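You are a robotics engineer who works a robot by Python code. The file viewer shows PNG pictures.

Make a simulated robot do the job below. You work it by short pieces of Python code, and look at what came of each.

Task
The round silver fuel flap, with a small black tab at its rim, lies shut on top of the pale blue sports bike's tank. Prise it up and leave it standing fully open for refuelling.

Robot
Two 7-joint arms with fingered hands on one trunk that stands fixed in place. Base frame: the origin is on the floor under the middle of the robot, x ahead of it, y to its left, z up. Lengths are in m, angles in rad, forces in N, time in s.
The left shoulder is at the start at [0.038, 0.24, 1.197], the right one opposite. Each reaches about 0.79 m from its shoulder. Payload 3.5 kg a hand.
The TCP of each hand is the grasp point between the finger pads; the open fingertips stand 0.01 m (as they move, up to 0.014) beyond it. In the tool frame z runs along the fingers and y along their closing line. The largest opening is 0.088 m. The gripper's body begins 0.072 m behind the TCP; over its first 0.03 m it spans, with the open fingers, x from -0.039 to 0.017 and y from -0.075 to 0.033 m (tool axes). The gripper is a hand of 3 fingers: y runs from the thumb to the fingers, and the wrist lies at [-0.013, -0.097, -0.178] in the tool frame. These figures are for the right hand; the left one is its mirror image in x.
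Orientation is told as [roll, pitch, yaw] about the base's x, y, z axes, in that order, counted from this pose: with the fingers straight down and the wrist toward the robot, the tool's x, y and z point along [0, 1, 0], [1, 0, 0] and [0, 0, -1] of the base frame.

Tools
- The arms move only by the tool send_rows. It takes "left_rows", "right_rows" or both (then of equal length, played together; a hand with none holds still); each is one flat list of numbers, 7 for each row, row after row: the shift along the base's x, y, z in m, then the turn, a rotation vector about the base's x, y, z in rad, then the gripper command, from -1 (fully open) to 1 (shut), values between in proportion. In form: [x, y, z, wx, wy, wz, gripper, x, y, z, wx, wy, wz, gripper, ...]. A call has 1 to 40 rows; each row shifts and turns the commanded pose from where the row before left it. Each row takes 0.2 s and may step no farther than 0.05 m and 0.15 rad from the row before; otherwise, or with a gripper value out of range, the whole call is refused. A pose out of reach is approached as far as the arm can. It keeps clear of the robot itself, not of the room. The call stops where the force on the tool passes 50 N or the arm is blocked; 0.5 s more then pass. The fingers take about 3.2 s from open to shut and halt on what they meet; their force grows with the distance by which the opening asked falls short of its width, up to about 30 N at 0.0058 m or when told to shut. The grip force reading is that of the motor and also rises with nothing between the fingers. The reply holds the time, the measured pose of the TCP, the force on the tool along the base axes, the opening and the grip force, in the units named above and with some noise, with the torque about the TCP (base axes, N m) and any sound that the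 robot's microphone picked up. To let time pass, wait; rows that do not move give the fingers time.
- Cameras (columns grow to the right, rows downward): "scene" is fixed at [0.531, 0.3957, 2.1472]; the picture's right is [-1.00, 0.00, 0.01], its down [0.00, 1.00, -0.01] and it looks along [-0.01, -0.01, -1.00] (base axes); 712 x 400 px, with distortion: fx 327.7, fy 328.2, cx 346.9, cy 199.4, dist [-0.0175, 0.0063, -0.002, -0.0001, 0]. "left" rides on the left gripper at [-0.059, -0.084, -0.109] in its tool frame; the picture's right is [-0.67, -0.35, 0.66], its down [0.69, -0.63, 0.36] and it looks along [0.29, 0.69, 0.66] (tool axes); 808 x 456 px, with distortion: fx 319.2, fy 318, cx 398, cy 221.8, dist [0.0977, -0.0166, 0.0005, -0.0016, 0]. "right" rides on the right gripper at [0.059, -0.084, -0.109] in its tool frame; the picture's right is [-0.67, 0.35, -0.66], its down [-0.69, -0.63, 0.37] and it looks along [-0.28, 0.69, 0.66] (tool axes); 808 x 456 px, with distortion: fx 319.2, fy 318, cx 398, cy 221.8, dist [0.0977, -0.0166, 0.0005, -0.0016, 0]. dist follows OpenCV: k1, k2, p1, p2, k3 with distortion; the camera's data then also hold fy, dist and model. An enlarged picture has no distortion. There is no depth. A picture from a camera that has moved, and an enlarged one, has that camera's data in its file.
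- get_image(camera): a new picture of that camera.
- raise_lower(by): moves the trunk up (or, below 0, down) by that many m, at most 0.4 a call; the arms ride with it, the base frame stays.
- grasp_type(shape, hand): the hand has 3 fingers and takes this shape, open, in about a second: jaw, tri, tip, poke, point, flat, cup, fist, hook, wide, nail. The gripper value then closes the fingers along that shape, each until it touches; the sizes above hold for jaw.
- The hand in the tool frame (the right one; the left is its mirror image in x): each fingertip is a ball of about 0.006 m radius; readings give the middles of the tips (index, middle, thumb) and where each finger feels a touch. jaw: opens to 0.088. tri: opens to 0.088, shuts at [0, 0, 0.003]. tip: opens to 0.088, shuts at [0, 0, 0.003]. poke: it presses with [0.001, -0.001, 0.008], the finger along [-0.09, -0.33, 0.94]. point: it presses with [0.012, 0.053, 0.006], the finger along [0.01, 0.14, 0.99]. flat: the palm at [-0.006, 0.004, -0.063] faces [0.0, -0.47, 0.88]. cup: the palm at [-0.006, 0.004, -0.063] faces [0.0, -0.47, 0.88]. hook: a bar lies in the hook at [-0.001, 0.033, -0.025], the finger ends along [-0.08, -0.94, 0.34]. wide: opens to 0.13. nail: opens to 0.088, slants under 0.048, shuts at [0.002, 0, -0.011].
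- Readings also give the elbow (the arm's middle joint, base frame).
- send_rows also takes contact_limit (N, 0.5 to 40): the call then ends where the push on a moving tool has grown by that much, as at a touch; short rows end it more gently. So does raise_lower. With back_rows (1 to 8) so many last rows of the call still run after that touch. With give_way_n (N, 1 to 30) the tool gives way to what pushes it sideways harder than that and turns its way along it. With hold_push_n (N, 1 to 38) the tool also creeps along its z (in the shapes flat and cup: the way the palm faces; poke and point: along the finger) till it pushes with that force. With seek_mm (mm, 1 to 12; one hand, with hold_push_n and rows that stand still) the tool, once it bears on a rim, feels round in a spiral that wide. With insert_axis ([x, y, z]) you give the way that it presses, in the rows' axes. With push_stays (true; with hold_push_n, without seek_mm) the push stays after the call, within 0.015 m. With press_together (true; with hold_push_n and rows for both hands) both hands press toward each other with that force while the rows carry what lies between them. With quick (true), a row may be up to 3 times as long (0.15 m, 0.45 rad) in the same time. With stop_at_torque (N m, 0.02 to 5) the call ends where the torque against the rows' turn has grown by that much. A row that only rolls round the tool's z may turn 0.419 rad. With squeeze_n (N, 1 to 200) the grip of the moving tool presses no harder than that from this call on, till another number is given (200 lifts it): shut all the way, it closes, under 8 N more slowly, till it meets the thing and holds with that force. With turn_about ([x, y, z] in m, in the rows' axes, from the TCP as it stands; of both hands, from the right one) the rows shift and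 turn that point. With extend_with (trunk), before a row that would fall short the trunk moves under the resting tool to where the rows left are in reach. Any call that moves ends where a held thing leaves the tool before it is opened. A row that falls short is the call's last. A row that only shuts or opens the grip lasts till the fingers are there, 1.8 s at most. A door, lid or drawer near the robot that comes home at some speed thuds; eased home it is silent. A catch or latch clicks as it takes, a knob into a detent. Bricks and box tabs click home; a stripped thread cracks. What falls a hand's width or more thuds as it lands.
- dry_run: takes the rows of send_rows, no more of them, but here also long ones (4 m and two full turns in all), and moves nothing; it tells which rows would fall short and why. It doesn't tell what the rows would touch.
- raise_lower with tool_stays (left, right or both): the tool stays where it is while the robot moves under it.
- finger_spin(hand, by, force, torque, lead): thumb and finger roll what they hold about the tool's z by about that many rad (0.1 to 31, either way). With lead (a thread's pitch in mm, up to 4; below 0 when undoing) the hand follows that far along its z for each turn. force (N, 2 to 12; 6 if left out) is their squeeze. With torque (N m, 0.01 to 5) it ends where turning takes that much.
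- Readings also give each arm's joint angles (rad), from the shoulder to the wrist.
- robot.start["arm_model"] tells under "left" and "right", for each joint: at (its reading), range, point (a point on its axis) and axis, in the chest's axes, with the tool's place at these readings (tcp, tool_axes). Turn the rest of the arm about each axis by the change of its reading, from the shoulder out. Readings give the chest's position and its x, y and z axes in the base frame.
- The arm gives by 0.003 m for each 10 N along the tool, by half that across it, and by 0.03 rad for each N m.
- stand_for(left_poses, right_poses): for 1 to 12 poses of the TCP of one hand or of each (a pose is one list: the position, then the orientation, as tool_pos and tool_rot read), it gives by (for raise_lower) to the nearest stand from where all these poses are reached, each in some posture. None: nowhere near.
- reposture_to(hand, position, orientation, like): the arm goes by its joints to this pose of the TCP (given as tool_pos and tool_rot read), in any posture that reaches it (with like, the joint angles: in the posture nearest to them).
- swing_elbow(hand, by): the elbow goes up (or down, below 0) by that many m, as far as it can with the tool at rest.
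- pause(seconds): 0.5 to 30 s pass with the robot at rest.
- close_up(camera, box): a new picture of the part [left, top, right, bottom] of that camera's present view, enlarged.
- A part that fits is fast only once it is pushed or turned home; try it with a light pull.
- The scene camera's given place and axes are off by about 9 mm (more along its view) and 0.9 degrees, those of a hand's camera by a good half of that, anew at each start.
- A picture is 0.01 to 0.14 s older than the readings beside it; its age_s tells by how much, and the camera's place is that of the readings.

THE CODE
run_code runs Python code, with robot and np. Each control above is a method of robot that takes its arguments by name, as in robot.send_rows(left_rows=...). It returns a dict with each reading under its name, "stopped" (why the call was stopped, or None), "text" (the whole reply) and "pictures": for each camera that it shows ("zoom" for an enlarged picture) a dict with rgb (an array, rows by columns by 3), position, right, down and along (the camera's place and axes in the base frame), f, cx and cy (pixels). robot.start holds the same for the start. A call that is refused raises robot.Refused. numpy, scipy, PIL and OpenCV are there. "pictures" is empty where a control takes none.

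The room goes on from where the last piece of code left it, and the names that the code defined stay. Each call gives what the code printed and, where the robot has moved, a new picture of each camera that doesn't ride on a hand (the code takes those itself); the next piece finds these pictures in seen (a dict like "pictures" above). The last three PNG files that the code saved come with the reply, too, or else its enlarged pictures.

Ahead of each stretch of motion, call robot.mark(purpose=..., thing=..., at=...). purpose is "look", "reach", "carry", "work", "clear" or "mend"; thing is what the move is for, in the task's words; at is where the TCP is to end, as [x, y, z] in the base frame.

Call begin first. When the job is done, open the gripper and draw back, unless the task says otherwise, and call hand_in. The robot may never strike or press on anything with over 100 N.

Request:
begin()

```text
The code runs in /workdir/runs/start0.
clock: 0.0
left_tool_pos: [0.2886, 0.3311, 1.3632]
left_tool_rot: [-0.002, -0.001, -0.002]
left_ft_force: [0.3, 0.6, -0.2]
left_moment: [-0.04, 0.02, 0.02]
left_grip_width: 0.0879
left_finger_force: 0.1
left_shape: jaw
left_fingertips: [[-0.0053, 0.0489, 0.0027], [0.0087, 0.051, 0.0027], [-0.0006, -0.0502, 0.0008]]
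left_joint angles: [0.106, 1.997, 1.054, 1.892, 2.836, -2.279, 1.548]
left_elbow: [0.0568, 0.5039, 1.3426]
right_tool_pos: [0.4029, 0.0419, 1.4056]
right_tool_rot: [0.001, 0.004, -0.002]
right_ft_force: [-0.3, 0.8, 0.1]
right_moment: [-0.03, 0.01, 0.0]
right_grip_width: 0.0877
right_finger_force: 0.1
right_shape: jaw
right_fingertips: [[0.0049, 0.0488, 0.0022], [-0.0084, 0.051, 0.0033], [0.0005, -0.0503, 0.001]]
right_joint angles: [2.59, 0.646, -1.445, 1.274, -1.948, 2.044, -2.628]
right_elbow: [0.2249, -0.226, 1.479]
trunk travel left (down, up): [-0.275, 0.179]
chest position: [-0.0019, 0.0019, 1.1995]
chest axes: [[0.9961, -0.0005, -0.0881], [0.0004, 1.0, -0.0015], [0.0881, 0.0015, 0.9961]]
at 0 s; pictures: scene
```

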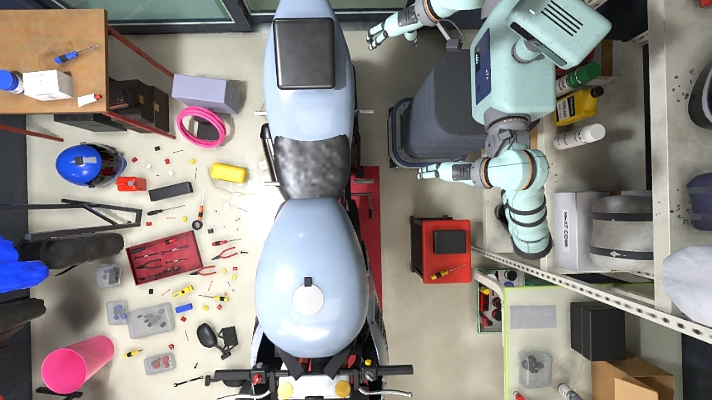

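```python
import pprint
from PIL import Image
print(robot.start.keys())
pprint.pprint(robot.start['arm_model'])
z=robot.close_up(camera='scene',box=[270,265,350,325])
for k,v in z['pictures'].items():
    print(k,{a:b for a,b in v.items() if a!='rgb'}, v['rgb'].shape)
Image.fromarray(z['pictures']['zoom']['rgb']).save('z.png')
for c in ['left','right']:
    r=robot.get_image(camera=c)
    v=r['pictures'][c]
    print(c,{a:b for a,b in v.items() if a!='rgb'})
    Image.fromarray(v['rgb']).save(c+'.png')
```

```text
dict_keys(['stopped', 'text', 'clock', 'left_tool_pos', 'left_tool_rot', 'left_ft_force', 'left_moment', 'left_grip_width', 'left_finger_force', 'left_shape', 'left_fingertips', 'left_joint angles', 'left_elbow', 'right_tool_pos', 'right_tool_rot', 'right_ft_force', 'right_moment', 'right_grip_width', 'right_finger_force', 'right_shape', 'right_fingertips', 'right_joint angles', 'right_elbow', 'trunk travel left (down, up)', 'chest position', 'chest axes', 'pictures', 'arm_model'])
{'left': {'at': [0.10664,
                 1.99683,
                 1.05488,
                 1.89229,
                 2.83546,
                 -2.27905,
                 1.54881],
          'axis': [[0.0006, -0.9549, -0.297],
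                   [0.9942, -0.0315, 0.1032],
                   [0.0141, -0.9102, -0.4139],
                   [0.9175, 0.1764, -0.3565],
                   [-0.3816, 0.6432, -0.6639],
                   [-0.9777, -0.0184, -0.2093],
                   [-0.6704, -0.0013, 0.742]],
          'point': [[0.038, 0.1712, 0.0013],
                    [0.0401, 0.2386, 0.0015],
                    [0.0388, 0.3208, 0.0389],
                    [0.0473, 0.5018, 0.1504],
                    [0.0855, 0.4645, 0.2301],
                    [0.1597, 0.3395, 0.3591],
                    [0.1965, 0.3395, 0.3183]],
          'range': [[-1.15192, 2.96706],
                    [-0.40143, 2.56563],
                    [-2.56563, 2.56563],
                    [0.03491, 2.51327],
                    [-2.86234, 2.86234],
                    [-2.86234, 2.86234],
                    [-3.00197, 3.00197]],
          'slides': [False, False, False, False, False, False, False],
          'tcp': [0.2719, 0.3271, 0.1906],
          'tool_axes': [[0.0003, 1.0, 0.002],
                        [0.9961, -0.0005, 0.0888],
                        [0.0888, 0.0019, -0.996]]},
 'right': {'at': [2.59042,
                  0.64647,
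                  -1.44478,
                  1.27357,
                  -1.94726,
                  2.04326,
                  -2.62899],
           'axis': [[-0.0003, -0.9558, 0.2941],
                    [0.8528, -0.1539, -0.4991],
                    [0.4912, -0.0888, 0.8665],
                    [-0.8683, 0.029, 0.4952],
                    [0.2099, 0.926, 0.3138],
                    [0.0196, 0.757, -0.6531],
                    [0.6688, 0.002, -0.7435]],
           'point': [[0.038, -0.1748, 0.0008],
                     [0.0484, -0.2314, 0.036],
                     [0.0928, -0.2394, 0.1143],
                     [0.1983, -0.2294, 0.2987],
                     [0.2305, -0.1555, 0.3508],
                     [0.2713, 0.0245, 0.4118],
                     [0.3081, 0.0246, 0.3709]],
           'range': [[-1.15192, 2.96706],
                     [-0.40143, 2.56563],
                     [-2.56563, 2.56563],
                     [0.03491, 2.51327],
                     [-2.86234, 2.86234],
                     [-2.86234, 2.86234],
                     [-3.00197, 3.00197]],
           'slides': [False, False, False, False, False, False, False],
           'tcp': [0.3833, 0.0377, 0.2431],
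           'tool_axes': [[0.0011, 1.0, 0.0036],
                         [0.9962, -0.0014, 0.0867],
                         [0.0867, 0.0035, -0.9962]]}}
zoom {'position': array([0.531 , 0.3957, 2.1472]), 'right': array([-1.0e+00,  4.0e-04,  6.4e-03]), 'down': array([ 4.e-04,  1.e+00, -5.e-03]), 'along': array([-0.0064, -0.005 , -1.    ]), 'f': 2151.2, 'cx': 599.5, 'cy': -430.7, 'age_s': 0.03} (398, 712, 3)
left {'position': array([0.2031, 0.2737, 1.4717]), 'right': array([-0.3495, -0.6711, -0.6537]), 'down': array([-0.6294,  0.6851, -0.3668]), 'along': array([ 0.6941,  0.2832, -0.6618]), 'f': 319.2, 'cx': 398.0, 'cy': 221.8, 'fy': 318.0, 'dist': array([ 0.0977, -0.0166,  0.0005, -0.0016,  0.    ]), 'model': 'radial', 'age_s': 0.032}
right {'position': array([0.3205, 0.1005, 1.5166]), 'right': array([ 0.3489, -0.6704,  0.6549]), 'down': array([-0.6317, -0.6844, -0.3642]), 'along': array([ 0.6922, -0.2866, -0.6623]), 'f': 319.2, 'cx': 398.0, 'cy': 221.8, 'fy': 318.0, 'dist': array([ 0.0977, -0.0166,  0.0005, -0.0016,  0.    ]), 'model': 'radial', 'age_s': 0.029}
at 0 s; pictures: z.png, left.png, right.png
```

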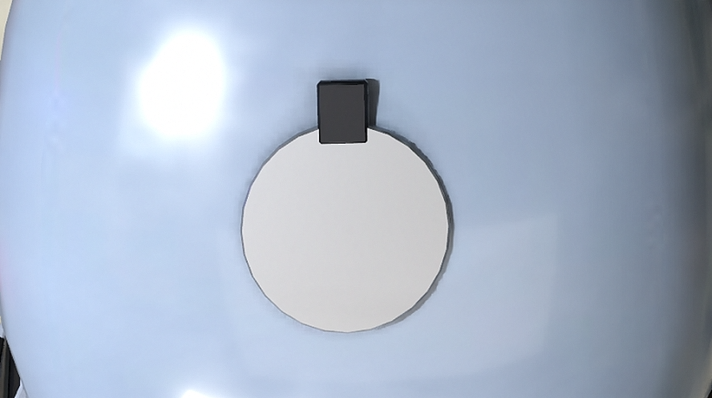

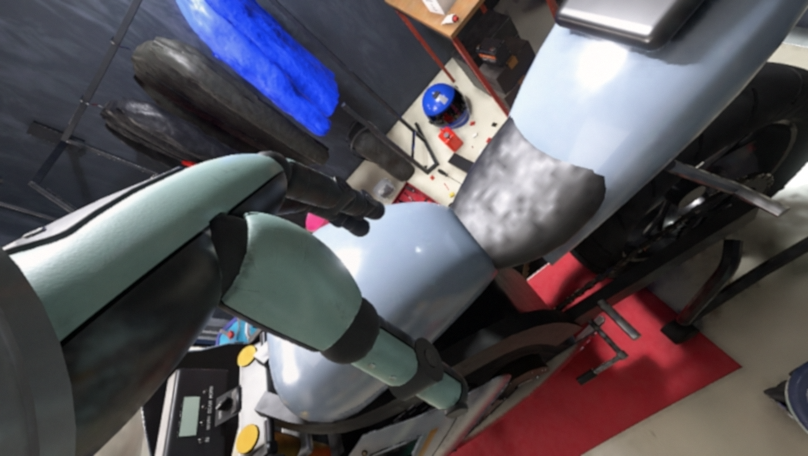

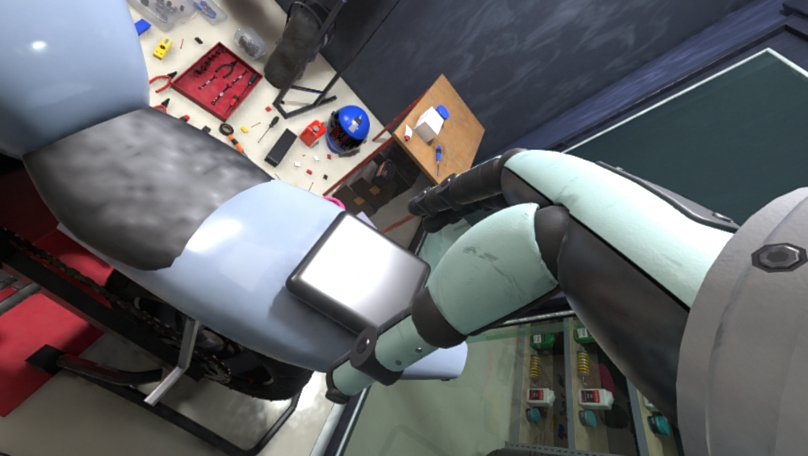

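```python
import cv2
from scipy.spatial.transform import Rotation as Rot
np.set_printoptions(precision=4,suppress=True)
def KD(c):
    K=np.array([[c['f'],0,c['cx']],[0,c.get('fy',c['f']),c['cy']],[0,0,1.]])
    D=np.array(c.get('dist',np.zeros(5)),float)
    return K,D
def CR(c): return np.array([c['right'],c['down'],c['along']],float)
def ray(c,uv):
    K,D=KD(c)
    p=cv2.undistortPoints(np.array([[uv]],float),K,D)[0,0]
    d=CR(c).T@np.array([p[0],p[1],1]); return np.array(c['position'],float),d/np.linalg.norm(d)
def proj(c,P):
    K,D=KD(c); P=np.atleast_2d(np.array(P,float))
    q=(P-c['position'])@CR(c).T
    return cv2.projectPoints(q,np.zeros(3),np.zeros(3),K,D)[0][:,0]
def tri(*obs):
    A=np.zeros((3,3));b=np.zeros(3);rs=[ray(c,uv) for c,uv in obs]
    for o,d in rs:
        M=np.eye(3)-np.outer(d,d);A+=M;b+=M@o
    p=np.linalg.solve(A,b)
    return p,[round(float(np.linalg.norm(np.cross(p-o,d))),4) for o,d in rs]
def atz(c,uv,z):
    o,d=ray(c,uv);return o+d*(z-o[2])/d[2]
S0=robot.get_image(camera='scene')['pictures']['scene']
L0=robot.get_image(camera='left')['pictures']['left']
R0=robot.get_image(camera='right')['pictures']['right']
Z0=z['pictures']['zoom']
def zoom(cam,box,name):
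    c=robot.close_up(camera=cam,box=box)['pictures']['zoom']; Image.fromarray(c['rgb']).save(name); return c
Za=zoom('scene',[200,180,420,400],'a.png')
Zb=zoom('left',[140,180,540,456],'b.png')
Zc=zoom('scene',[285,270,335,320],'c.png')
for zz in [0.9,0.95,1.0,1.05,1.1]:
    print(zz,atz(Z0,(345,229),zz),atz(Z0,(342,81),zz),np.linalg.norm(atz(Z0,(242,229),zz)-atz(Z0,(448,229),zz)))
```

```text
0.9 [0.6704 0.771  0.9   ] [0.6722 0.6855 0.9   ] 0.11907466254673314
0.95 [0.6648 0.756  0.95  ] [0.6665 0.6739 0.95  ] 0.11430098300268507
1.0 [0.6592 0.7409 1.    ] [0.6608 0.6623 1.    ] 0.10952730345863712
1.05 [0.6536 0.7259 1.05  ] [0.6552 0.6507 1.05  ] 0.10475362391458906
1.1 [0.648  0.7108 1.1   ] [0.6495 0.639  1.1   ] 0.09997994437054111
at 0 s; pictures: a.png, b.png, c.png
```

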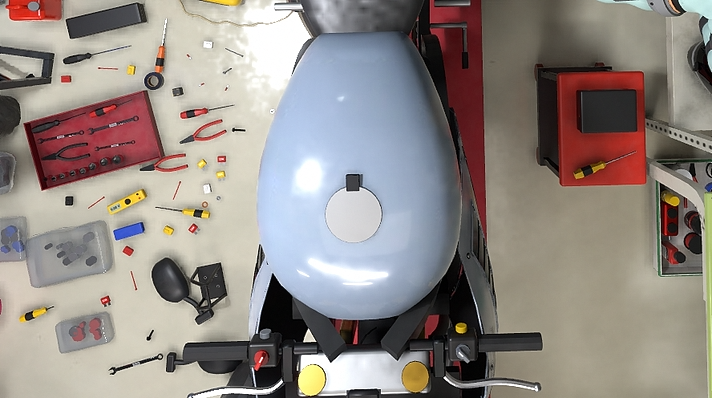

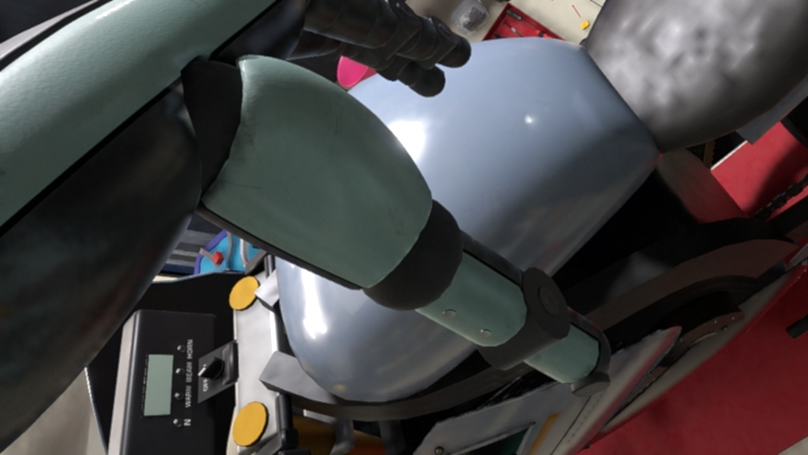

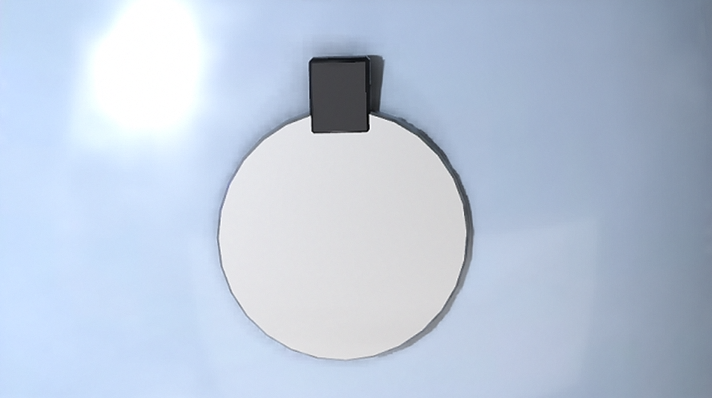

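```python
print(tri((Za,(312,379)),(Zb,(244,293))))
print(tri((Za,(415,376)),(Zb,(250,423))))
print(tri((Za,(320,35)),(Zb,(582,46))))
print(tri((R0,(148,107)),(Zb,(582,46))))
for zz in [0.85,0.9,0.95,1.0,1.05,1.1]:
    print(zz,proj(Zb,[atz(Z0,(345,229),zz),atz(Z0,(342,81),zz),atz(Z0,(345,331),zz),atz(Z0,(448,229),zz),atz(Z0,(242,229),zz)]).round().tolist())
AM=robot.start['arm_model']['left']
B0=np.array([[0,1,0],[1,0,0],[0,0,-1.]]).T
def rpy2R(r): return Rot.from_euler('xyz',r).as_matrix()@B0
def R2rpy(R): return Rot.from_matrix(R@B0.T).as_euler('xyz')
chest=(np.array(robot.start['chest position']),np.array(robot.start['chest axes']).T)
def fk(q,ch=None,full=False):
    ch=ch or chest
    R=np.eye(3);t=np.zeros(3);pts=[]
    for i in range(7):
        a=np.array(AM['axis'][i]);a/=np.linalg.norm(a);p=np.array(AM['point'][i])
        pts.append(ch[0]+ch[1]@(R@p+t))
        Ri=Rot.from_rotvec(a*(q[i]-AM['at'][i])).as_matrix()
        t=t+R@(p-Ri@p);R=R@Ri
    P=ch[0]+ch[1]@(R@np.array(AM['tcp'])+t);RR=ch[1]@R@np.array(AM['tool_axes']).T
    return (P,RR,np.array(pts)) if full else (P,RR)
P,RR,pts=fk(AM['at'],full=True);print(P,RR,pts, (pts-P)@RR)
print(fk(np.zeros(7),full=True))
for y in [0.65,0.8]:
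  for o in [[0,0,0],[0,0,0.7],[0,0,1.57],[0,-0.5,1.2],[0,-0.5,0.7]]:
    print(y,o,robot.stand_for(left_poses=[[0.66,y,1.0]+o])['text'])
```

```text
(array([0.7383, 1.0521, 1.0131]), [0.0013, 0.0013])
(array([0.5393, 1.0482, 1.0129]), [0.0003, 0.0003])
(array([0.7485, 0.3903, 0.8576]), [0.0002, 0.0002])
(array([0.7412, 0.3872, 0.861 ]), [0.0038, 0.0038])
0.85 [[430.0, 245.0], [466.0, 210.0], [406.0, 267.0], [441.0, 279.0], [420.0, 214.0]]
0.9 [[414.0, 237.0], [449.0, 202.0], [390.0, 260.0], [424.0, 271.0], [405.0, 206.0]]
0.95 [[395.0, 229.0], [431.0, 193.0], [372.0, 251.0], [405.0, 263.0], [387.0, 198.0]]
1.0 [[375.0, 219.0], [411.0, 183.0], [352.0, 242.0], [384.0, 253.0], [368.0, 189.0]]
1.05 [[353.0, 209.0], [388.0, 172.0], [330.0, 232.0], [360.0, 242.0], [346.0, 178.0]]
1.1 [[328.0, 197.0], [362.0, 159.0], [305.0, 221.0], [334.0, 230.0], [322.0, 166.0]]
[0.2859 0.3291 1.3649] [[ 0.0009  1.      0.0007]
 [ 1.     -0.0009  0.0004]
 [ 0.0005  0.0007 -0.9999]] [[0.0361 0.1731 1.1972]
 [0.0383 0.2405 1.1971]
 [0.0403 0.3227 1.2343]
 [0.0587 0.5039 1.3444]
 [0.1037 0.4667 1.4205]
 [0.1889 0.3419 1.5426]
 [0.222  0.3418 1.4987]] [[-0.1564 -0.2497  0.1675]
 [-0.089  -0.2476  0.1676]
 [-0.0067 -0.2457  0.1304]
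 [ 0.1745 -0.2274  0.0204]
 [ 0.1374 -0.1822 -0.0556]
 [ 0.0127 -0.0968 -0.1778]
 [ 0.0126 -0.0638 -0.1339]]
(array([-0.0614,  0.2279,  0.4155]), array([[ 0.0006,  0.7436, -0.6686],
       [ 1.    , -0.0005,  0.0003],
       [ 0.    , -0.6687, -0.7435]]), array([[ 0.0361,  0.1731,  1.1972],
       [ 0.0361,  0.2405,  1.1972],
       [ 0.0283,  0.2405,  1.1072],
       [ 0.0389,  0.2406,  0.8947],
       [ 0.0022,  0.2405,  0.8061],
       [-0.0146,  0.2406,  0.6125],
       [-0.0193,  0.2405,  0.5577]]))
0.65 [0, 0, 0] by: None
0.65 [0, 0, 0.7] by: None
0.65 [0, 0, 1.57] by: None
0.65 [0, -0.5, 1.2] by: -0.2
0.65 [0, -0.5, 0.7] by: -0.2
0.8 [0, 0, 0] by: None
0.8 [0, 0, 0.7] by: None
0.8 [0, 0, 1.57] by: None
0.8 [0, -0.5, 1.2] by: None
0.8 [0, -0.5, 0.7] by: None
at 0 s; pictures: scene
```

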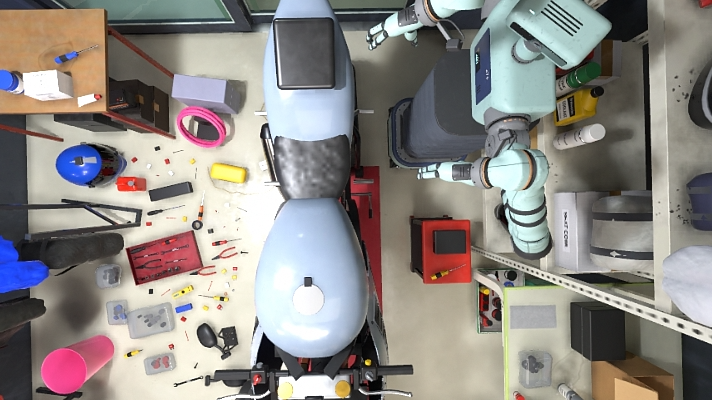

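```python
Wt=np.array([0.0127,-0.0968,-0.1778])
def pose_from_wrist(W,R): return list(map(float,np.array(W)-R@Wt))+list(map(float,R2rpy(R)))
R=rpy2R([0,-0.8,0.7])
d=np.array([np.cos(0.7),np.sin(0.7),0])
for zz in [0.95,1.0,1.05,1.1,1.15,1.2,1.3]:
    lo,hi=0.5,0.8;by=None
    for i in range(7):
        m=(lo+hi)/2
        r=robot.stand_for(left_poses=[pose_from_wrist(np.array([0.038,0.24,zz])+d*m,R)])
        if r['by'] is None: hi=m
        else: lo=m;by=r['by']
    print(zz,round(lo,3),by)
```

```text
0.95 0.62 -0.2
1.0 0.62 -0.2
1.05 0.613 -0.2
1.1 0.603 -0.2
1.15 0.589 -0.2
1.2 0.575 -0.1
1.3 0.549 0.0
at 0 s; pictures: scene
```

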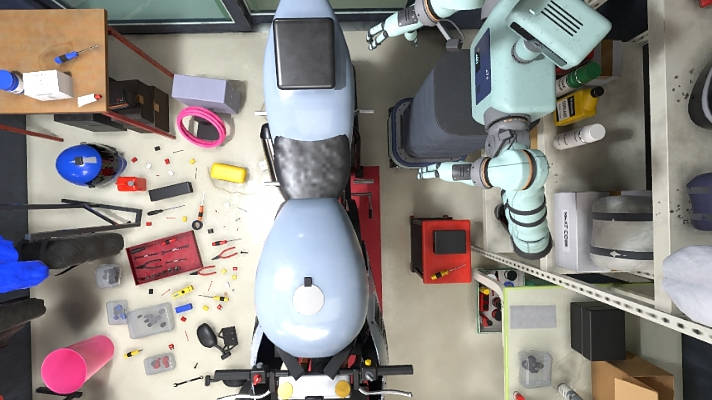

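```python
robot.mark(purpose='reach',thing='black tab of the fuel flap',at=[0.62,0.59,1.06])
r=robot.raise_lower(by=-0.2);print(r['text'])
r=robot.grasp_type(shape='point',hand='left');print(r['text'])
L1=robot.get_image(camera='left')['pictures']['left'];Image.fromarray(L1['rgb']).save('left.png')
st=r
```

```text
clock: 3.0
left_tool_pos: [0.3988, 0.33, 1.0625]
left_tool_rot: [0.0, 0.264, -0.002]
left_ft_force: [0.1, -0.2, 0.3]
left_moment: [0.01, 0.02, -0.01]
left_grip_width: 0.0879
left_finger_force: 0.1
left_shape: jaw
left_fingertips: [[-0.0053, 0.0489, 0.0027], [0.0087, 0.051, 0.0027], [-0.0006, -0.0502, 0.0008]]
left_joint angles: [0.08, 1.979, 1.134, 1.904, 2.868, -2.334, 1.602]
left_elbow: [0.1778, 0.507, 1.0967]
right_tool_pos: [0.4005, 0.0419, 1.2073]
right_tool_rot: [-0.001, 0.001, -0.001]
right_ft_force: [-0.3, -0.2, -0.4]
right_moment: [0.0, 0.02, 0.0]
right_grip_width: 0.0877
right_finger_force: 0.0
right_shape: jaw
right_fingertips: [[0.0049, 0.0488, 0.0022], [-0.0084, 0.051, 0.0033], [0.0005, -0.0503, 0.001]]
right_joint angles: [2.969, 0.698, -1.335, 1.358, -2.107, 2.358, -2.677]
right_elbow: [0.2825, -0.228, 1.2635]
trunk travel left (down, up): [-0.075, 0.379]
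chest position: [0.0833, 0.001, 0.9803]
chest axes: [[0.9295, -0.0005, -0.3689], [0.0, 1.0, -0.0013], [0.3689, 0.0013, 0.9295]]
the left hand was carried 0.111 m aside
clock: 4.6
left_tool_pos: [0.4006, 0.3317, 1.0588]
left_tool_rot: [-0.001, 0.267, -0.001]
left_ft_force: [-1.3, -0.1, 0.4]
left_moment: [0.0, -0.01, -0.03]
left_grip_width: 0.0001
left_finger_force: 0.1
left_shape: point
left_fingertips: [[-0.0124, 0.0557, -0.0011], [0.008, -0.0072, -0.0438], [-0.0156, 0.0277, -0.0231]]
left_joint angles: [0.08, 1.979, 1.134, 1.904, 2.869, -2.335, 1.602]
left_elbow: [0.18, 0.5068, 1.098]
right_tool_pos: [0.4029, 0.0409, 1.2064]
right_tool_rot: [0.001, 0.003, 0.0]
right_ft_force: [0.3, -0.3, 0.4]
right_moment: [-0.02, -0.02, -0.03]
right_grip_width: 0.0877
right_finger_force: 0.0
right_shape: jaw
right_fingertips: [[0.0049, 0.0488, 0.0022], [-0.0084, 0.051, 0.0033], [0.0005, -0.0503, 0.001]]
right_joint angles: [2.969, 0.698, -1.337, 1.36, -2.105, 2.358, -2.677]
right_elbow: [0.2875, -0.2308, 1.2623]
trunk travel left (down, up): [-0.075, 0.379]
chest position: [0.0846, 0.0012, 0.9786]
chest axes: [[0.9287, -0.0006, -0.3707], [0.0, 1.0, -0.0015], [0.3707, 0.0014, 0.9287]]
at 5 s; pictures: scene, left.png
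```

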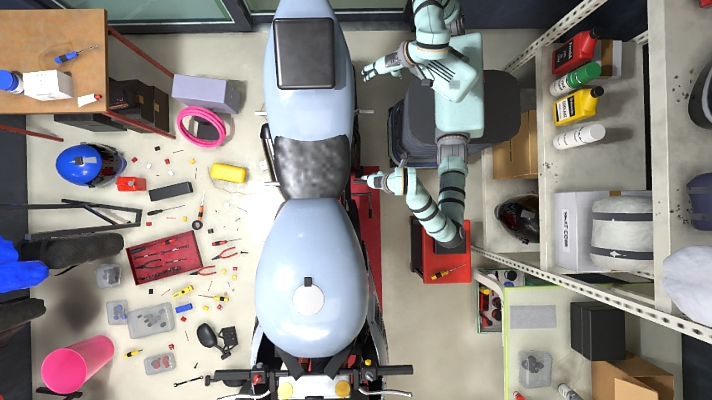

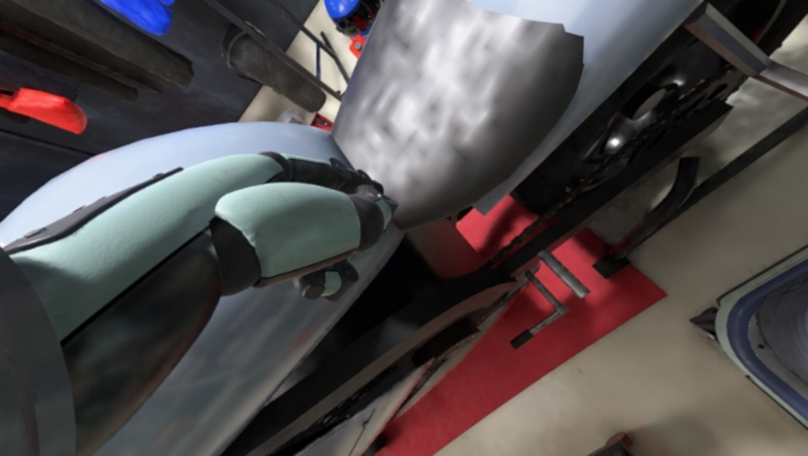

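```python
chest=(np.array(st['chest position']),np.array(st['chest axes']).T)
print(fk(st['left_joint angles'],full=True))
print(L1['position'])
for zz in [0.95,1.0,1.05,1.1]:
    print(zz,proj(L1,[atz(Z0,(345,229),zz),atz(Z0,(342,81),zz)]).round().tolist())
# silhouette points at the bike's centre plane
for uv in [(5,218),(50,180),(100,156),(150,139),(200,127),(250,122),(300,124),(330,132)]:
    o,d=ray(L1,uv);print(uv,[ (o+d*(x-o[0])/d[0]).round(3) for x in (0.66,0.70)])
Zs=zoom('scene',[350,140,470,230],'a.png')
Zl=zoom('left',[200,100,480,320],'b.png')
```

```text
(array([0.3991, 0.3288, 1.0622]), array([[ 0.0021,  0.9644, -0.2645],
       [ 1.    , -0.002 ,  0.0009],
       [ 0.0004, -0.2645, -0.9643]]), array([[0.1204, 0.1724, 0.9655],
       [0.1219, 0.2398, 0.9649],
       [0.1344, 0.3227, 0.9985],
       [0.1823, 0.5055, 1.0963],
       [0.2436, 0.4677, 1.1597],
       [0.3529, 0.3415, 1.2593],
       [0.3731, 0.3415, 1.2082]]))
[0.3479 0.2739 1.1887]
0.95 [[152.0, 327.0], [182.0, 290.0]]
1.0 [[111.0, 328.0], [142.0, 288.0]]
1.05 [[58.0, 329.0], [90.0, 285.0]]
1.1 [[-11.0, 330.0], [20.0, 282.0]]
(5, 218) [array([0.66 , 0.571, 1.126]), array([0.7  , 0.609, 1.118])]
(50, 180) [array([0.66 , 0.522, 1.115]), array([0.7  , 0.554, 1.106])]
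(100, 156) [array([0.66 , 0.486, 1.097]), array([0.7  , 0.513, 1.086])]
(150, 139) [array([0.66 , 0.455, 1.076]), array([0.7  , 0.478, 1.061])]
(200, 127) [array([0.66 , 0.425, 1.049]), array([0.7  , 0.444, 1.032])]
(250, 122) [array([0.66 , 0.398, 1.016]), array([0.7  , 0.414, 0.993])]
(300, 124) [array([0.66 , 0.374, 0.971]), array([0.7  , 0.387, 0.943])]
(330, 132) [array([0.66 , 0.364, 0.933]), array([0.7  , 0.376, 0.9  ])]
at 5 s; pictures: a.png, b.png
```

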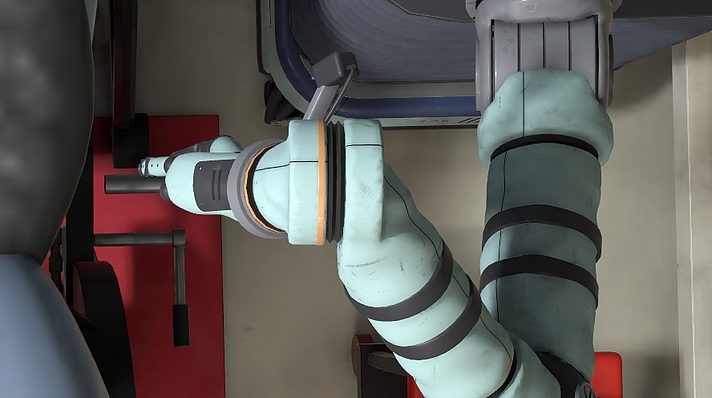

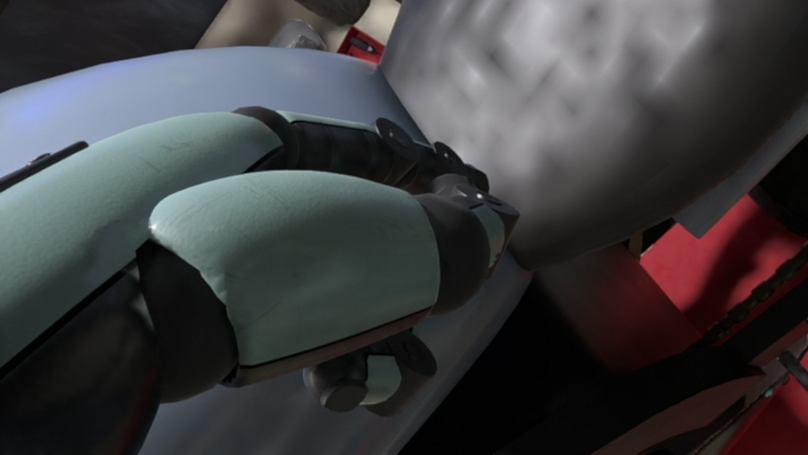

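```python
TIP=np.array([-0.0124,0.0557,-0.0011])
CAMp=np.array([-0.059,-0.084,-0.109])
Rh=np.array([[0,1,0],[0,0,1],[1,0,0.]]).T
def ori(psi,tilt,phi): return Rot.from_euler('xyz',[-phi,tilt,psi],degrees=True).as_matrix()@Rh
def cur(s): 
    R=rpy2R(s['left_tool_rot']);P=np.array(s['left_tool_pos']);return P,R
P0,Rc=cur(st)
CAMR=CR(L1)@Rc
print('cam in tool',(L1['position']-P0)@Rc)
for nm,uv,xs in [('mid disc',(405,350),(0.0,0.004)),('mid tip',(342,397),(0.008,)),('idx PIP',(395,138),(-0.016,-0.02)),('idx DIP',(447,160),(-0.016,-0.02)),('idx MCP',(285,135),(-0.012,-0.018))]:
    o,d=ray(Zl,uv);o=(o-P0)@Rc;d=d@Rc
    print(nm,[(o+d*(x-o[0])/d[0]).round(3) for x in xs])
print(proj(Zl,P0+np.array(st['left_fingertips'])@Rc.T))
def path(P,R,tips,Rs,g=-1):
    rows=[]
    for t,Rn in zip(tips,Rs):
        Pn=np.array(t)-Rn@TIP
        rows.append(list(Pn-P)+list(Rot.from_matrix(Rn@R.T).as_rotvec())+[g]);P,R=Pn,Rn
    return np.array(rows)
def lin(t0,Ra,t1,Rb,n):
    w=Rot.from_matrix(Rb@Ra.T).as_rotvec()
    ss=np.arange(1,n+1)/n
    return [t0+(np.array(t1)-t0)*s for s in ss],[Rot.from_rotvec(w*s).as_matrix()@Ra for s in ss]
def flat(rows): return [float(x) for x in np.array(rows).ravel()]
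def fakecam(P,R):
    M=CAMR@R.T
    return dict(position=P+R@CAMp,right=M[0],down=M[1],along=M[2],f=319.2,fy=318,cx=398,cy=221.8,dist=L1['dist'])
tab=np.array([0.646,0.64,1.13])
Rt=ori(20,15,135)
tips,Rs=lin(P0+Rc@TIP,Rc,[0.58,0.60,1.16],Rt,20)
rows=path(P0,Rc,tips,Rs)
print(np.linalg.norm(rows[:,:3],axis=1).max(),np.linalg.norm(rows[:,3:6],axis=1).max())
for i,(t,R) in enumerate(zip(tips,Rs)):
    P=t-R@TIP;c=fakecam(P,R)
    print(i+1,t.round(3),'cam',c['position'].round(3),proj(c,tab).round(),'wrist',(P+R@Wt).round(3),np.linalg.norm(P+R@Wt-[0.122,0.24,0.965]).round(3))
print(robot.dry_run(left_rows=flat(rows))['text'])
```

```text
cam in tool [-0.058  -0.085  -0.1114]
mid disc [array([ 0.   , -0.008, -0.041]), array([ 0.004, -0.003, -0.036])]
mid tip [array([ 0.008, -0.015, -0.05 ])]
idx PIP [array([-0.016,  0.04 , -0.042]), array([-0.02 ,  0.028, -0.049])]
idx DIP [array([-0.016,  0.046, -0.024]), array([-0.02 ,  0.034, -0.033])]
idx MCP [array([-0.012,  0.022, -0.069]), array([-0.018,  0.008, -0.074])]
[[491.0453 190.2504]
 [364.0433 371.4003]
 [473.5081 208.8975]]
0.023177540582015307 0.14439196832143525
1 [0.461 0.333 1.051] cam [0.353 0.282 1.189] [[-22. 222.]] wrist [0.347 0.358 1.255] 0.385
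2 [0.467 0.347 1.057] cam [0.359 0.291 1.193] [[  8. 165.]] wrist [0.34  0.369 1.253] 0.384
3 [0.473 0.361 1.062] cam [0.366 0.3   1.197] [[ 43. 116.]] wrist [0.334 0.378 1.251] 0.382
4 [0.48  0.375 1.068] cam [0.373 0.309 1.201] [[82. 75.]] wrist [0.33  0.386 1.248] 0.38
5 [0.486 0.389 1.074] cam [0.381 0.318 1.205] [[124.  42.]] wrist [0.326 0.391 1.246] 0.379
6 [0.492 0.403 1.08 ] cam [0.39  0.327 1.21 ] [[168.  17.]] wrist [0.325 0.395 1.244] 0.378
7 [0.498 0.418 1.085] cam [0.399 0.337 1.215] [[213.   1.]] wrist [0.324 0.398 1.242] 0.377
8 [0.505 0.432 1.091] cam [0.409 0.346 1.221] [[257.  -9.]] wrist [0.326 0.399 1.24 ] 0.378
9 [0.511 0.446 1.097] cam [0.419 0.357 1.227] [[299. -11.]] wrist [0.33  0.4   1.239] 0.379
10 [0.517 0.46  1.103] cam [0.43  0.368 1.234] [[339.  -6.]] wrist [0.335 0.4   1.239] 0.382
11 [0.524 0.474 1.108] cam [0.441 0.379 1.241] [[376.   4.]] wrist [0.343 0.4   1.239] 0.387
12 [0.53  0.488 1.114] cam [0.452 0.391 1.248] [[408.  20.]] wrist [0.353 0.4   1.241] 0.393
13 [0.536 0.502 1.12 ] cam [0.463 0.404 1.256] [[435.  41.]] wrist [0.364 0.4   1.243] 0.402
14 [0.542 0.516 1.126] cam [0.475 0.418 1.264] [[457.  65.]] wrist [0.377 0.401 1.247] 0.413
15 [0.549 0.53  1.131] cam [0.486 0.432 1.272] [[472.  92.]] wrist [0.392 0.402 1.252] 0.426
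16 [0.555 0.544 1.137] cam [0.497 0.447 1.281] [[481. 120.]] wrist [0.409 0.405 1.258] 0.442
17 [0.561 0.558 1.143] cam [0.507 0.463 1.289] [[483. 148.]] wrist [0.426 0.409 1.265] 0.46
18 [0.567 0.572 1.149] cam [0.518 0.479 1.298] [[478. 176.]] wrist [0.445 0.415 1.273] 0.479
19 [0.574 0.586 1.154] cam [0.527 0.496 1.307] [[467. 200.]] wrist [0.465 0.422 1.282] 0.501
20 [0.58 0.6  1.16] cam [0.537 0.514 1.315] [[450. 221.]] wrist [0.484 0.432 1.293] 0.525
left hand would fall short: row 14, 15, 16, 17, 18, 19, 20 (row 14: joint 7 at its end (1 is at the shoulder); short by 0.006 m and 0.052 rad; another posture of the arm reaches the last pose; with extend_with the robot looks for a place from which the rows are in reach)
left fingertips at the last pose, as now bent (base frame): [[0.579, 0.598, 1.162], [0.568, 0.532, 1.203], [0.57, 0.577, 1.19]]
at 5 s; pictures: scene
```

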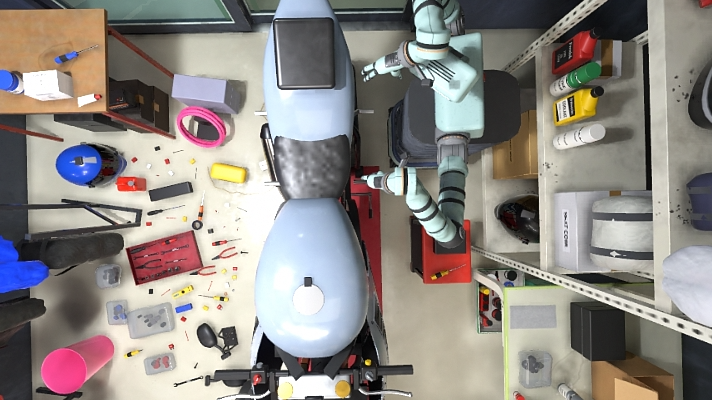

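```python
from scipy.optimize import least_squares
lim=np.array(AM['range'])
def ik(P,R,q0,w=0.0):
    def f(q):
        p,r=fk(q);return np.r_[(p-P)*5,Rot.from_matrix(r@R.T).as_rotvec(),w*(q-q0)]
    s=least_squares(f,np.clip(q0,lim[:,0]+1e-3,lim[:,1]-1e-3),bounds=(lim[:,0],lim[:,1]),max_nfev=60)
    return s.x,np.linalg.norm(s.fun[:6])
for psi,tilt,phi in [(20,15,135),(20,20,110),(20,25,90),(35,25,90),(20,30,70),(35,30,70),(35,35,50)]:
    Rt=ori(psi,tilt,phi)
    tips,Rs=lin(P0+Rc@TIP,Rc,[0.58,0.60,1.16],Rt,20)
    t2,R2=lin(tips[-1],Rt,[0.645,0.637,1.125],Rt,3)
    rows=path(P0,Rc,tips+t2,Rs+R2)
    print(psi,tilt,phi,robot.dry_run(left_rows=flat(rows))['text'])
rng=np.random.default_rng(0)
for o in [(20,15,135),(25,25,90)]:
    Rt=ori(*o);Pt=np.array([0.645,0.637,1.125])-Rt@TIP
    print(o)
    for k in range(25):
        q,e=ik(Pt,Rt,rng.uniform(lim[:,0],lim[:,1]))
        if e<1e-3: print(q.round(2),fk(q,full=True)[2][3].round(2))
```

```text
20 15 135 left hand would fall short: row 14, 15, 16, 17, 18, 19, 20 (row 14: joint 7 at its end (1 is at the shoulder); short by 0.006 m and 0.052 rad; another posture of the arm reaches the last pose; with extend_with the robot looks for a place from which the rows are in reach)
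left fingertips at the last pose, as now bent (base frame): [[0.644, 0.635, 1.127], [0.633, 0.569, 1.168], [0.635, 0.614, 1.155]]
20 20 110 left hand would fall short: row 16, 18, 19, 20 (row 16: joint 7 at its end (1 is at the shoulder); short by 0.007 m and 0.052 rad; another posture of the arm reaches the last pose; with extend_with the robot looks for a place from which the rows are in reach)
left fingertips at the last pose, as now bent (base frame): [[0.644, 0.635, 1.127], [0.63, 0.56, 1.144], [0.637, 0.606, 1.147]]
20 25 90 left hand would fall short: row 19, 20 (row 19: joint 7 at its end (1 is at the shoulder); short by 0.014 m and 0.087 rad; another posture of the arm reaches the last pose; with extend_with the robot looks for a place from which the rows are in reach)
left fingertips at the last pose, as now bent (base frame): [[0.644, 0.635, 1.128], [0.621, 0.56, 1.127], [0.636, 0.603, 1.14]]
35 25 90 left hand would fall short: row 16, 18, 19, 20 (row 16: joint 7 at its end (1 is at the shoulder); short by 0.015 m and 0.087 rad; another posture of the arm reaches the last pose; with extend_with the robot looks for a place from which the rows are in reach)
left fingertips at the last pose, as now bent (base frame): [[0.644, 0.635, 1.128], [0.642, 0.557, 1.127], [0.645, 0.602, 1.141]]
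20 30 70 every row is in reach
left fingertips at the last pose, as now bent (base frame): [[0.644, 0.635, 1.128], [0.609, 0.567, 1.114], [0.633, 0.602, 1.134]]
35 30 70 left hand would fall short: row 20 (row 20: joint 1, 7 at its end (1 is at the shoulder); short by 0.008 m and 0.052 rad; another posture of the arm reaches the last pose; with extend_with the robot looks for a place from which the rows are in reach)
left fingertips at the last pose, as now bent (base frame): [[0.644, 0.635, 1.127], [0.627, 0.56, 1.114], [0.642, 0.6, 1.134]]
35 35 50 every row is in reach
left fingertips at the last pose, as now bent (base frame): [[0.644, 0.636, 1.128], [0.61, 0.569, 1.106], [0.636, 0.601, 1.128]]
(20, 15, 135)
[ 1.79  1.09  0.02  1.    2.38  2.21 -1.47] [0.38 0.42 1.03]
[ 2.16  1.47 -1.13  1.02 -2.86  1.9  -0.89] [0.31 0.46 1.1 ]
[ 2.22  1.48 -1.25  1.02 -2.79  1.86 -0.85] [0.31 0.46 1.1 ]
[-0.42  2.52  0.8   0.71 -1.96  1.46 -0.7 ] [0.29 0.41 1.15]
[ 2.15  1.47 -1.13  1.02 -2.86  1.9  -0.89] [0.31 0.46 1.1 ]
[ 2.08  0.6   0.99  1.02  1.49  1.76 -1.73] [0.43 0.29 1.06]
[-0.49  2.49  1.01  0.7  -2.13  1.52 -0.73] [0.29 0.41 1.14]
[-0.35  2.56  0.58  0.71 -1.76  1.38 -0.68] [0.29 0.4  1.16]
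[ 1.81  0.98  0.23  1.    2.16  2.19 -1.58] [0.4  0.39 1.02]
[ 2.05  0.62  0.94  1.01 -0.49 -1.8   2.53] [0.43 0.3  1.06]
[-0.56  2.47  1.16  0.7   1.82 -1.57 -2.96] [0.3  0.42 1.13]
[ 1.82  0.94  0.3   1.    2.09  2.17 -1.61] [0.4  0.39 1.02]
[ 1.81  0.97  0.24  1.    2.14  2.19 -1.59] [0.4  0.39 1.02]
[ 2.37  0.5   1.51  1.02 -1.28 -1.34  2.26] [0.41 0.25 1.13]
[ 1.92  1.37 -0.64  1.01  1.31 -2.06 -2.84] [0.33 0.45 1.07]
[ 1.86  0.83  0.49  1.    0.2  -2.1   2.9 ] [0.42 0.36 1.03]
[ 2.01  0.66  0.85  1.01 -0.35 -1.87  2.6 ] [0.43 0.31 1.05]
(25, 25, 90)
[ 2.78  0.48  2.34  1.36  2.86 -0.34  2.45] [0.36 0.22 1.21]
[ 2.58  1.56 -2.03  1.37 -2.86  1.71 -1.  ] [0.28 0.47 1.13]
[-0.35  2.41  0.7   1.17 -2.52  1.51 -0.88] [0.27 0.43 1.14]
[ 1.46  1.19 -0.11  1.34  0.7  -2.11  2.75] [0.35 0.45 0.97]
[ 1.47  0.98  0.15  1.34  0.38 -2.06  2.51] [0.38 0.42 0.95]
[ 1.63  1.44 -0.62  1.35  1.04 -2.04  3.  ] [0.32 0.48 1.03]
[ 2.58  1.56 -2.03  1.37 -2.86  1.71 -1.  ] [0.28 0.47 1.13]
[ 1.64  0.59  0.64  1.35  1.76  1.71 -2.22] [0.43 0.32 0.94]
[ 2.84  0.55  2.45  1.35  2.5  -0.41  2.74] [0.34 0.24 1.22]
[ 1.47  1.19 -0.12  1.34  2.4   2.11 -1.83] [0.35 0.45 0.97]
[ 2.68  1.53 -2.18  1.36 -2.8   1.67 -0.95] [0.27 0.46 1.14]
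[ 1.54  1.36 -0.41  1.35  2.65  2.09 -1.64] [0.33 0.47 1.01]
[ 2.84  0.55  2.44  1.35  2.51 -0.4   2.73] [0.34 0.24 1.22]
[ 1.63  1.45 -0.62  1.35  1.04 -2.04  3.  ] [0.32 0.48 1.03]
[ 2.39  0.26  1.76  1.37  1.09  0.63 -2.06] [0.42 0.18 1.11]
[ 2.63  1.55 -2.1   1.36 -2.83  1.69 -0.97] [0.27 0.47 1.13]
[ 1.58  1.4  -0.51  1.35  0.99 -2.07  2.97] [0.32 0.48 1.02]
at 5 s; pictures: scene
```

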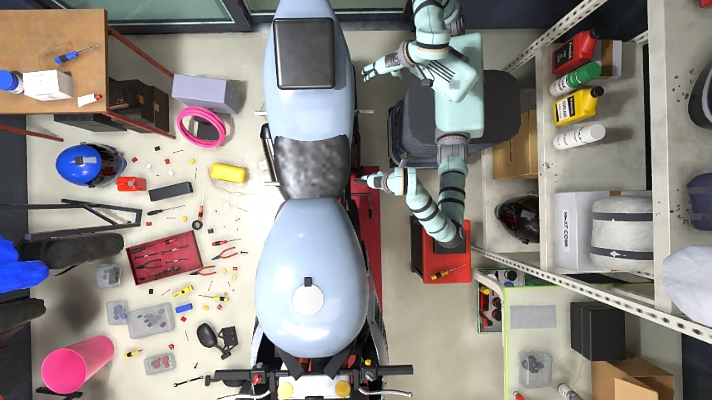

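```python
robot.mark(purpose='reach',thing='black tab of the fuel flap',at=[0.59,0.56,1.20])
tips,Rs=lin(P0+Rc@TIP,Rc,[0.58,0.60,1.16],ori(20,15,135),20)
rows=path(P0,Rc,tips,Rs)
st=robot.send_rows(left_rows=flat(rows[:5]))
def show(s):
    print('\n'.join(l for l in s['text'].split('\n') if not l.startswith('right_')));P,R=cur(s);print('TIP',P+R@np.array(s['left_fingertips'][0]),'stopped',s['stopped'])
show(st)
L2=robot.get_image(camera='left')['pictures']['left'];Image.fromarray(L2['rgb']).save('left.png')
u,v=proj(L2,[0.646,0.68,1.12])[0];print(u,v)
Z2=zoom('left',[max(0,int(u-67)),max(0,int(v-38)),max(0,int(u-67))+134,max(0,int(v-38))+76],'a.png')
```

```text
clock: 6.2
left_tool_pos: [0.4336, 0.3694, 1.0759]
left_tool_rot: [-0.355, 0.106, 0.552]
left_ft_force: [-0.1, -0.2, -0.6]
left_moment: [0.0, 0.01, -0.03]
left_grip_width: 0.0001
left_finger_force: 0.0
left_shape: point
left_fingertips: [[-0.0118, 0.0528, -0.0003], [0.0081, -0.0064, -0.0477], [-0.0144, 0.0258, -0.0225]]
left_joint angles: [0.134, 1.81, 1.168, 1.939, 2.58, -2.272, 2.108]
left_elbow: [0.1659, 0.5267, 1.0493]
left joints allow a turn about the tool's z of: [1.396, -0.349]
trunk travel left (down, up): [-0.075, 0.379]
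chest position: [0.0846, 0.0013, 0.9786]
chest axes: [[0.9288, -0.0006, -0.3707], [0.0, 1.0, -0.0016], [0.3707, 0.0015, 0.9288]]
TIP [0.4844 0.3878 1.0747] stopped None
112.2931415969037 62.463776873643894
at 6 s; pictures: scene, left.png, a.png
```

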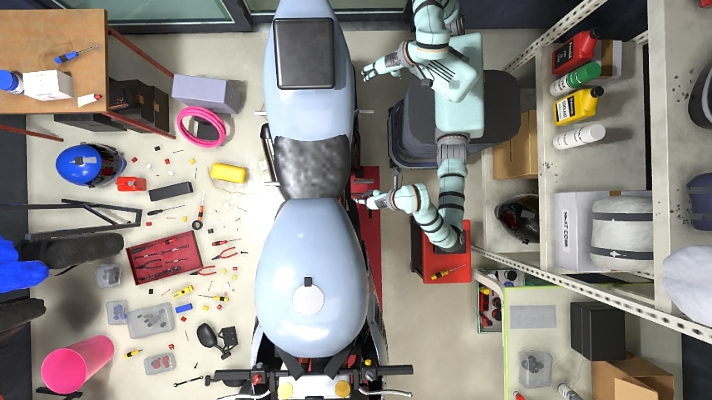

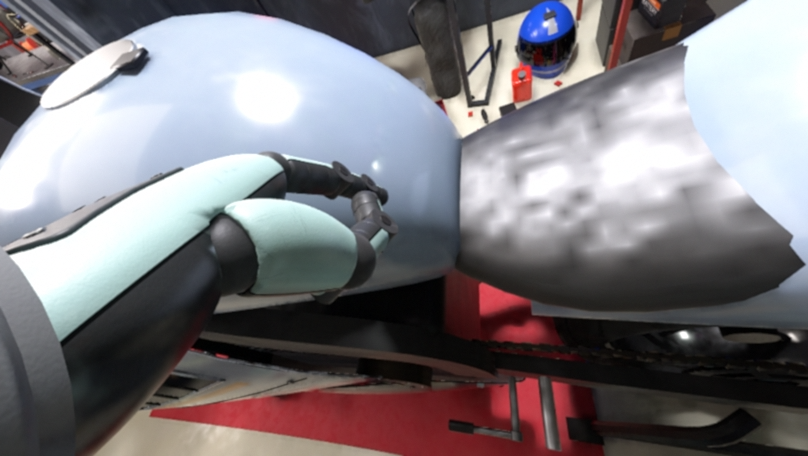

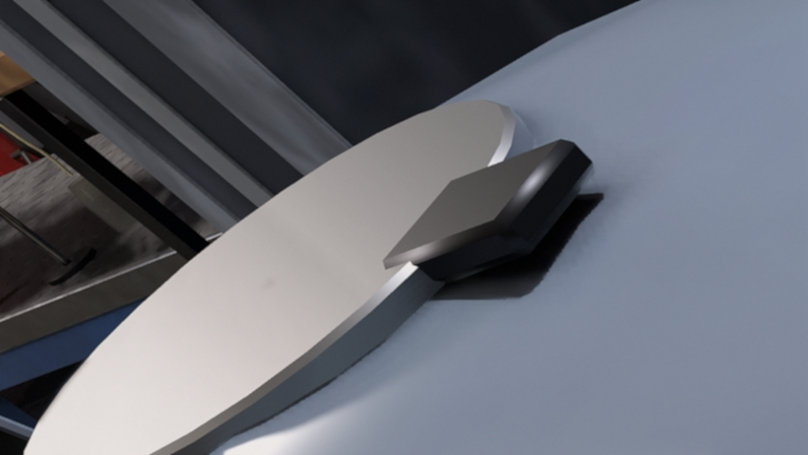

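```python
for nm,a,b in [('near inner',(385,263),(367,129)),('far inner',(452,181),(314,130)),('far outer',(560,141),(313,64)),('near outer',(494,219),(364,63)),('shadow near outer',(529,296),(384,57)),('shadow near inner',(430,299),(379,114)),('low near outer',(529,245),(369,58))]:
    print(nm,tri((Z2,a),(Zc,b)))
def upright(c,target,name,f=3000,size=(900,500)):
    o=np.array(c['position']);a=np.array(target)-o;a/=np.linalg.norm(a)
    r_=np.cross(a,[0,0,1]);r_/=np.linalg.norm(r_);d=np.cross(a,r_)
    n=dict(position=o,right=r_,down=d,along=a,f=f,cx=size[0]/2,cy=size[1]/2)
    H=KD(n)[0]@CR(n)@CR(c).T@np.linalg.inv(KD(c)[0])
    n['rgb']=cv2.warpPerspective(c['rgb'],H,size,flags=cv2.INTER_CUBIC)
    Image.fromarray((255*(n['rgb']/255.)**0.6).astype(np.uint8)).save(name);return n
Z2b=zoom('left',[10,20,190,122],'b.png')
U1=upright(Z2b,[0.646,0.69,1.115],'b.png',f=2600)
U2=upright(Z2,[0.646,0.645,1.12],'a.png',f=5500)
```

```text
near inner (array([0.6329, 0.6646, 1.1215]), [0.0038, 0.0038])
far inner (array([0.6542, 0.6648, 1.1218]), [0.0035, 0.0035])
far outer (array([0.6547, 0.6389, 1.1213]), [0.0035, 0.0035])
near outer (array([0.6342, 0.6386, 1.1215]), [0.0038, 0.0038])
shadow near outer (array([0.6272, 0.6383, 1.1123]), [0.0037, 0.0037])
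shadow near inner (array([0.6292, 0.6598, 1.1158]), [0.0032, 0.0032])
low near outer (array([0.6332, 0.6373, 1.1167]), [0.0031, 0.0031])
at 6 s; pictures: b.png, a.png
```

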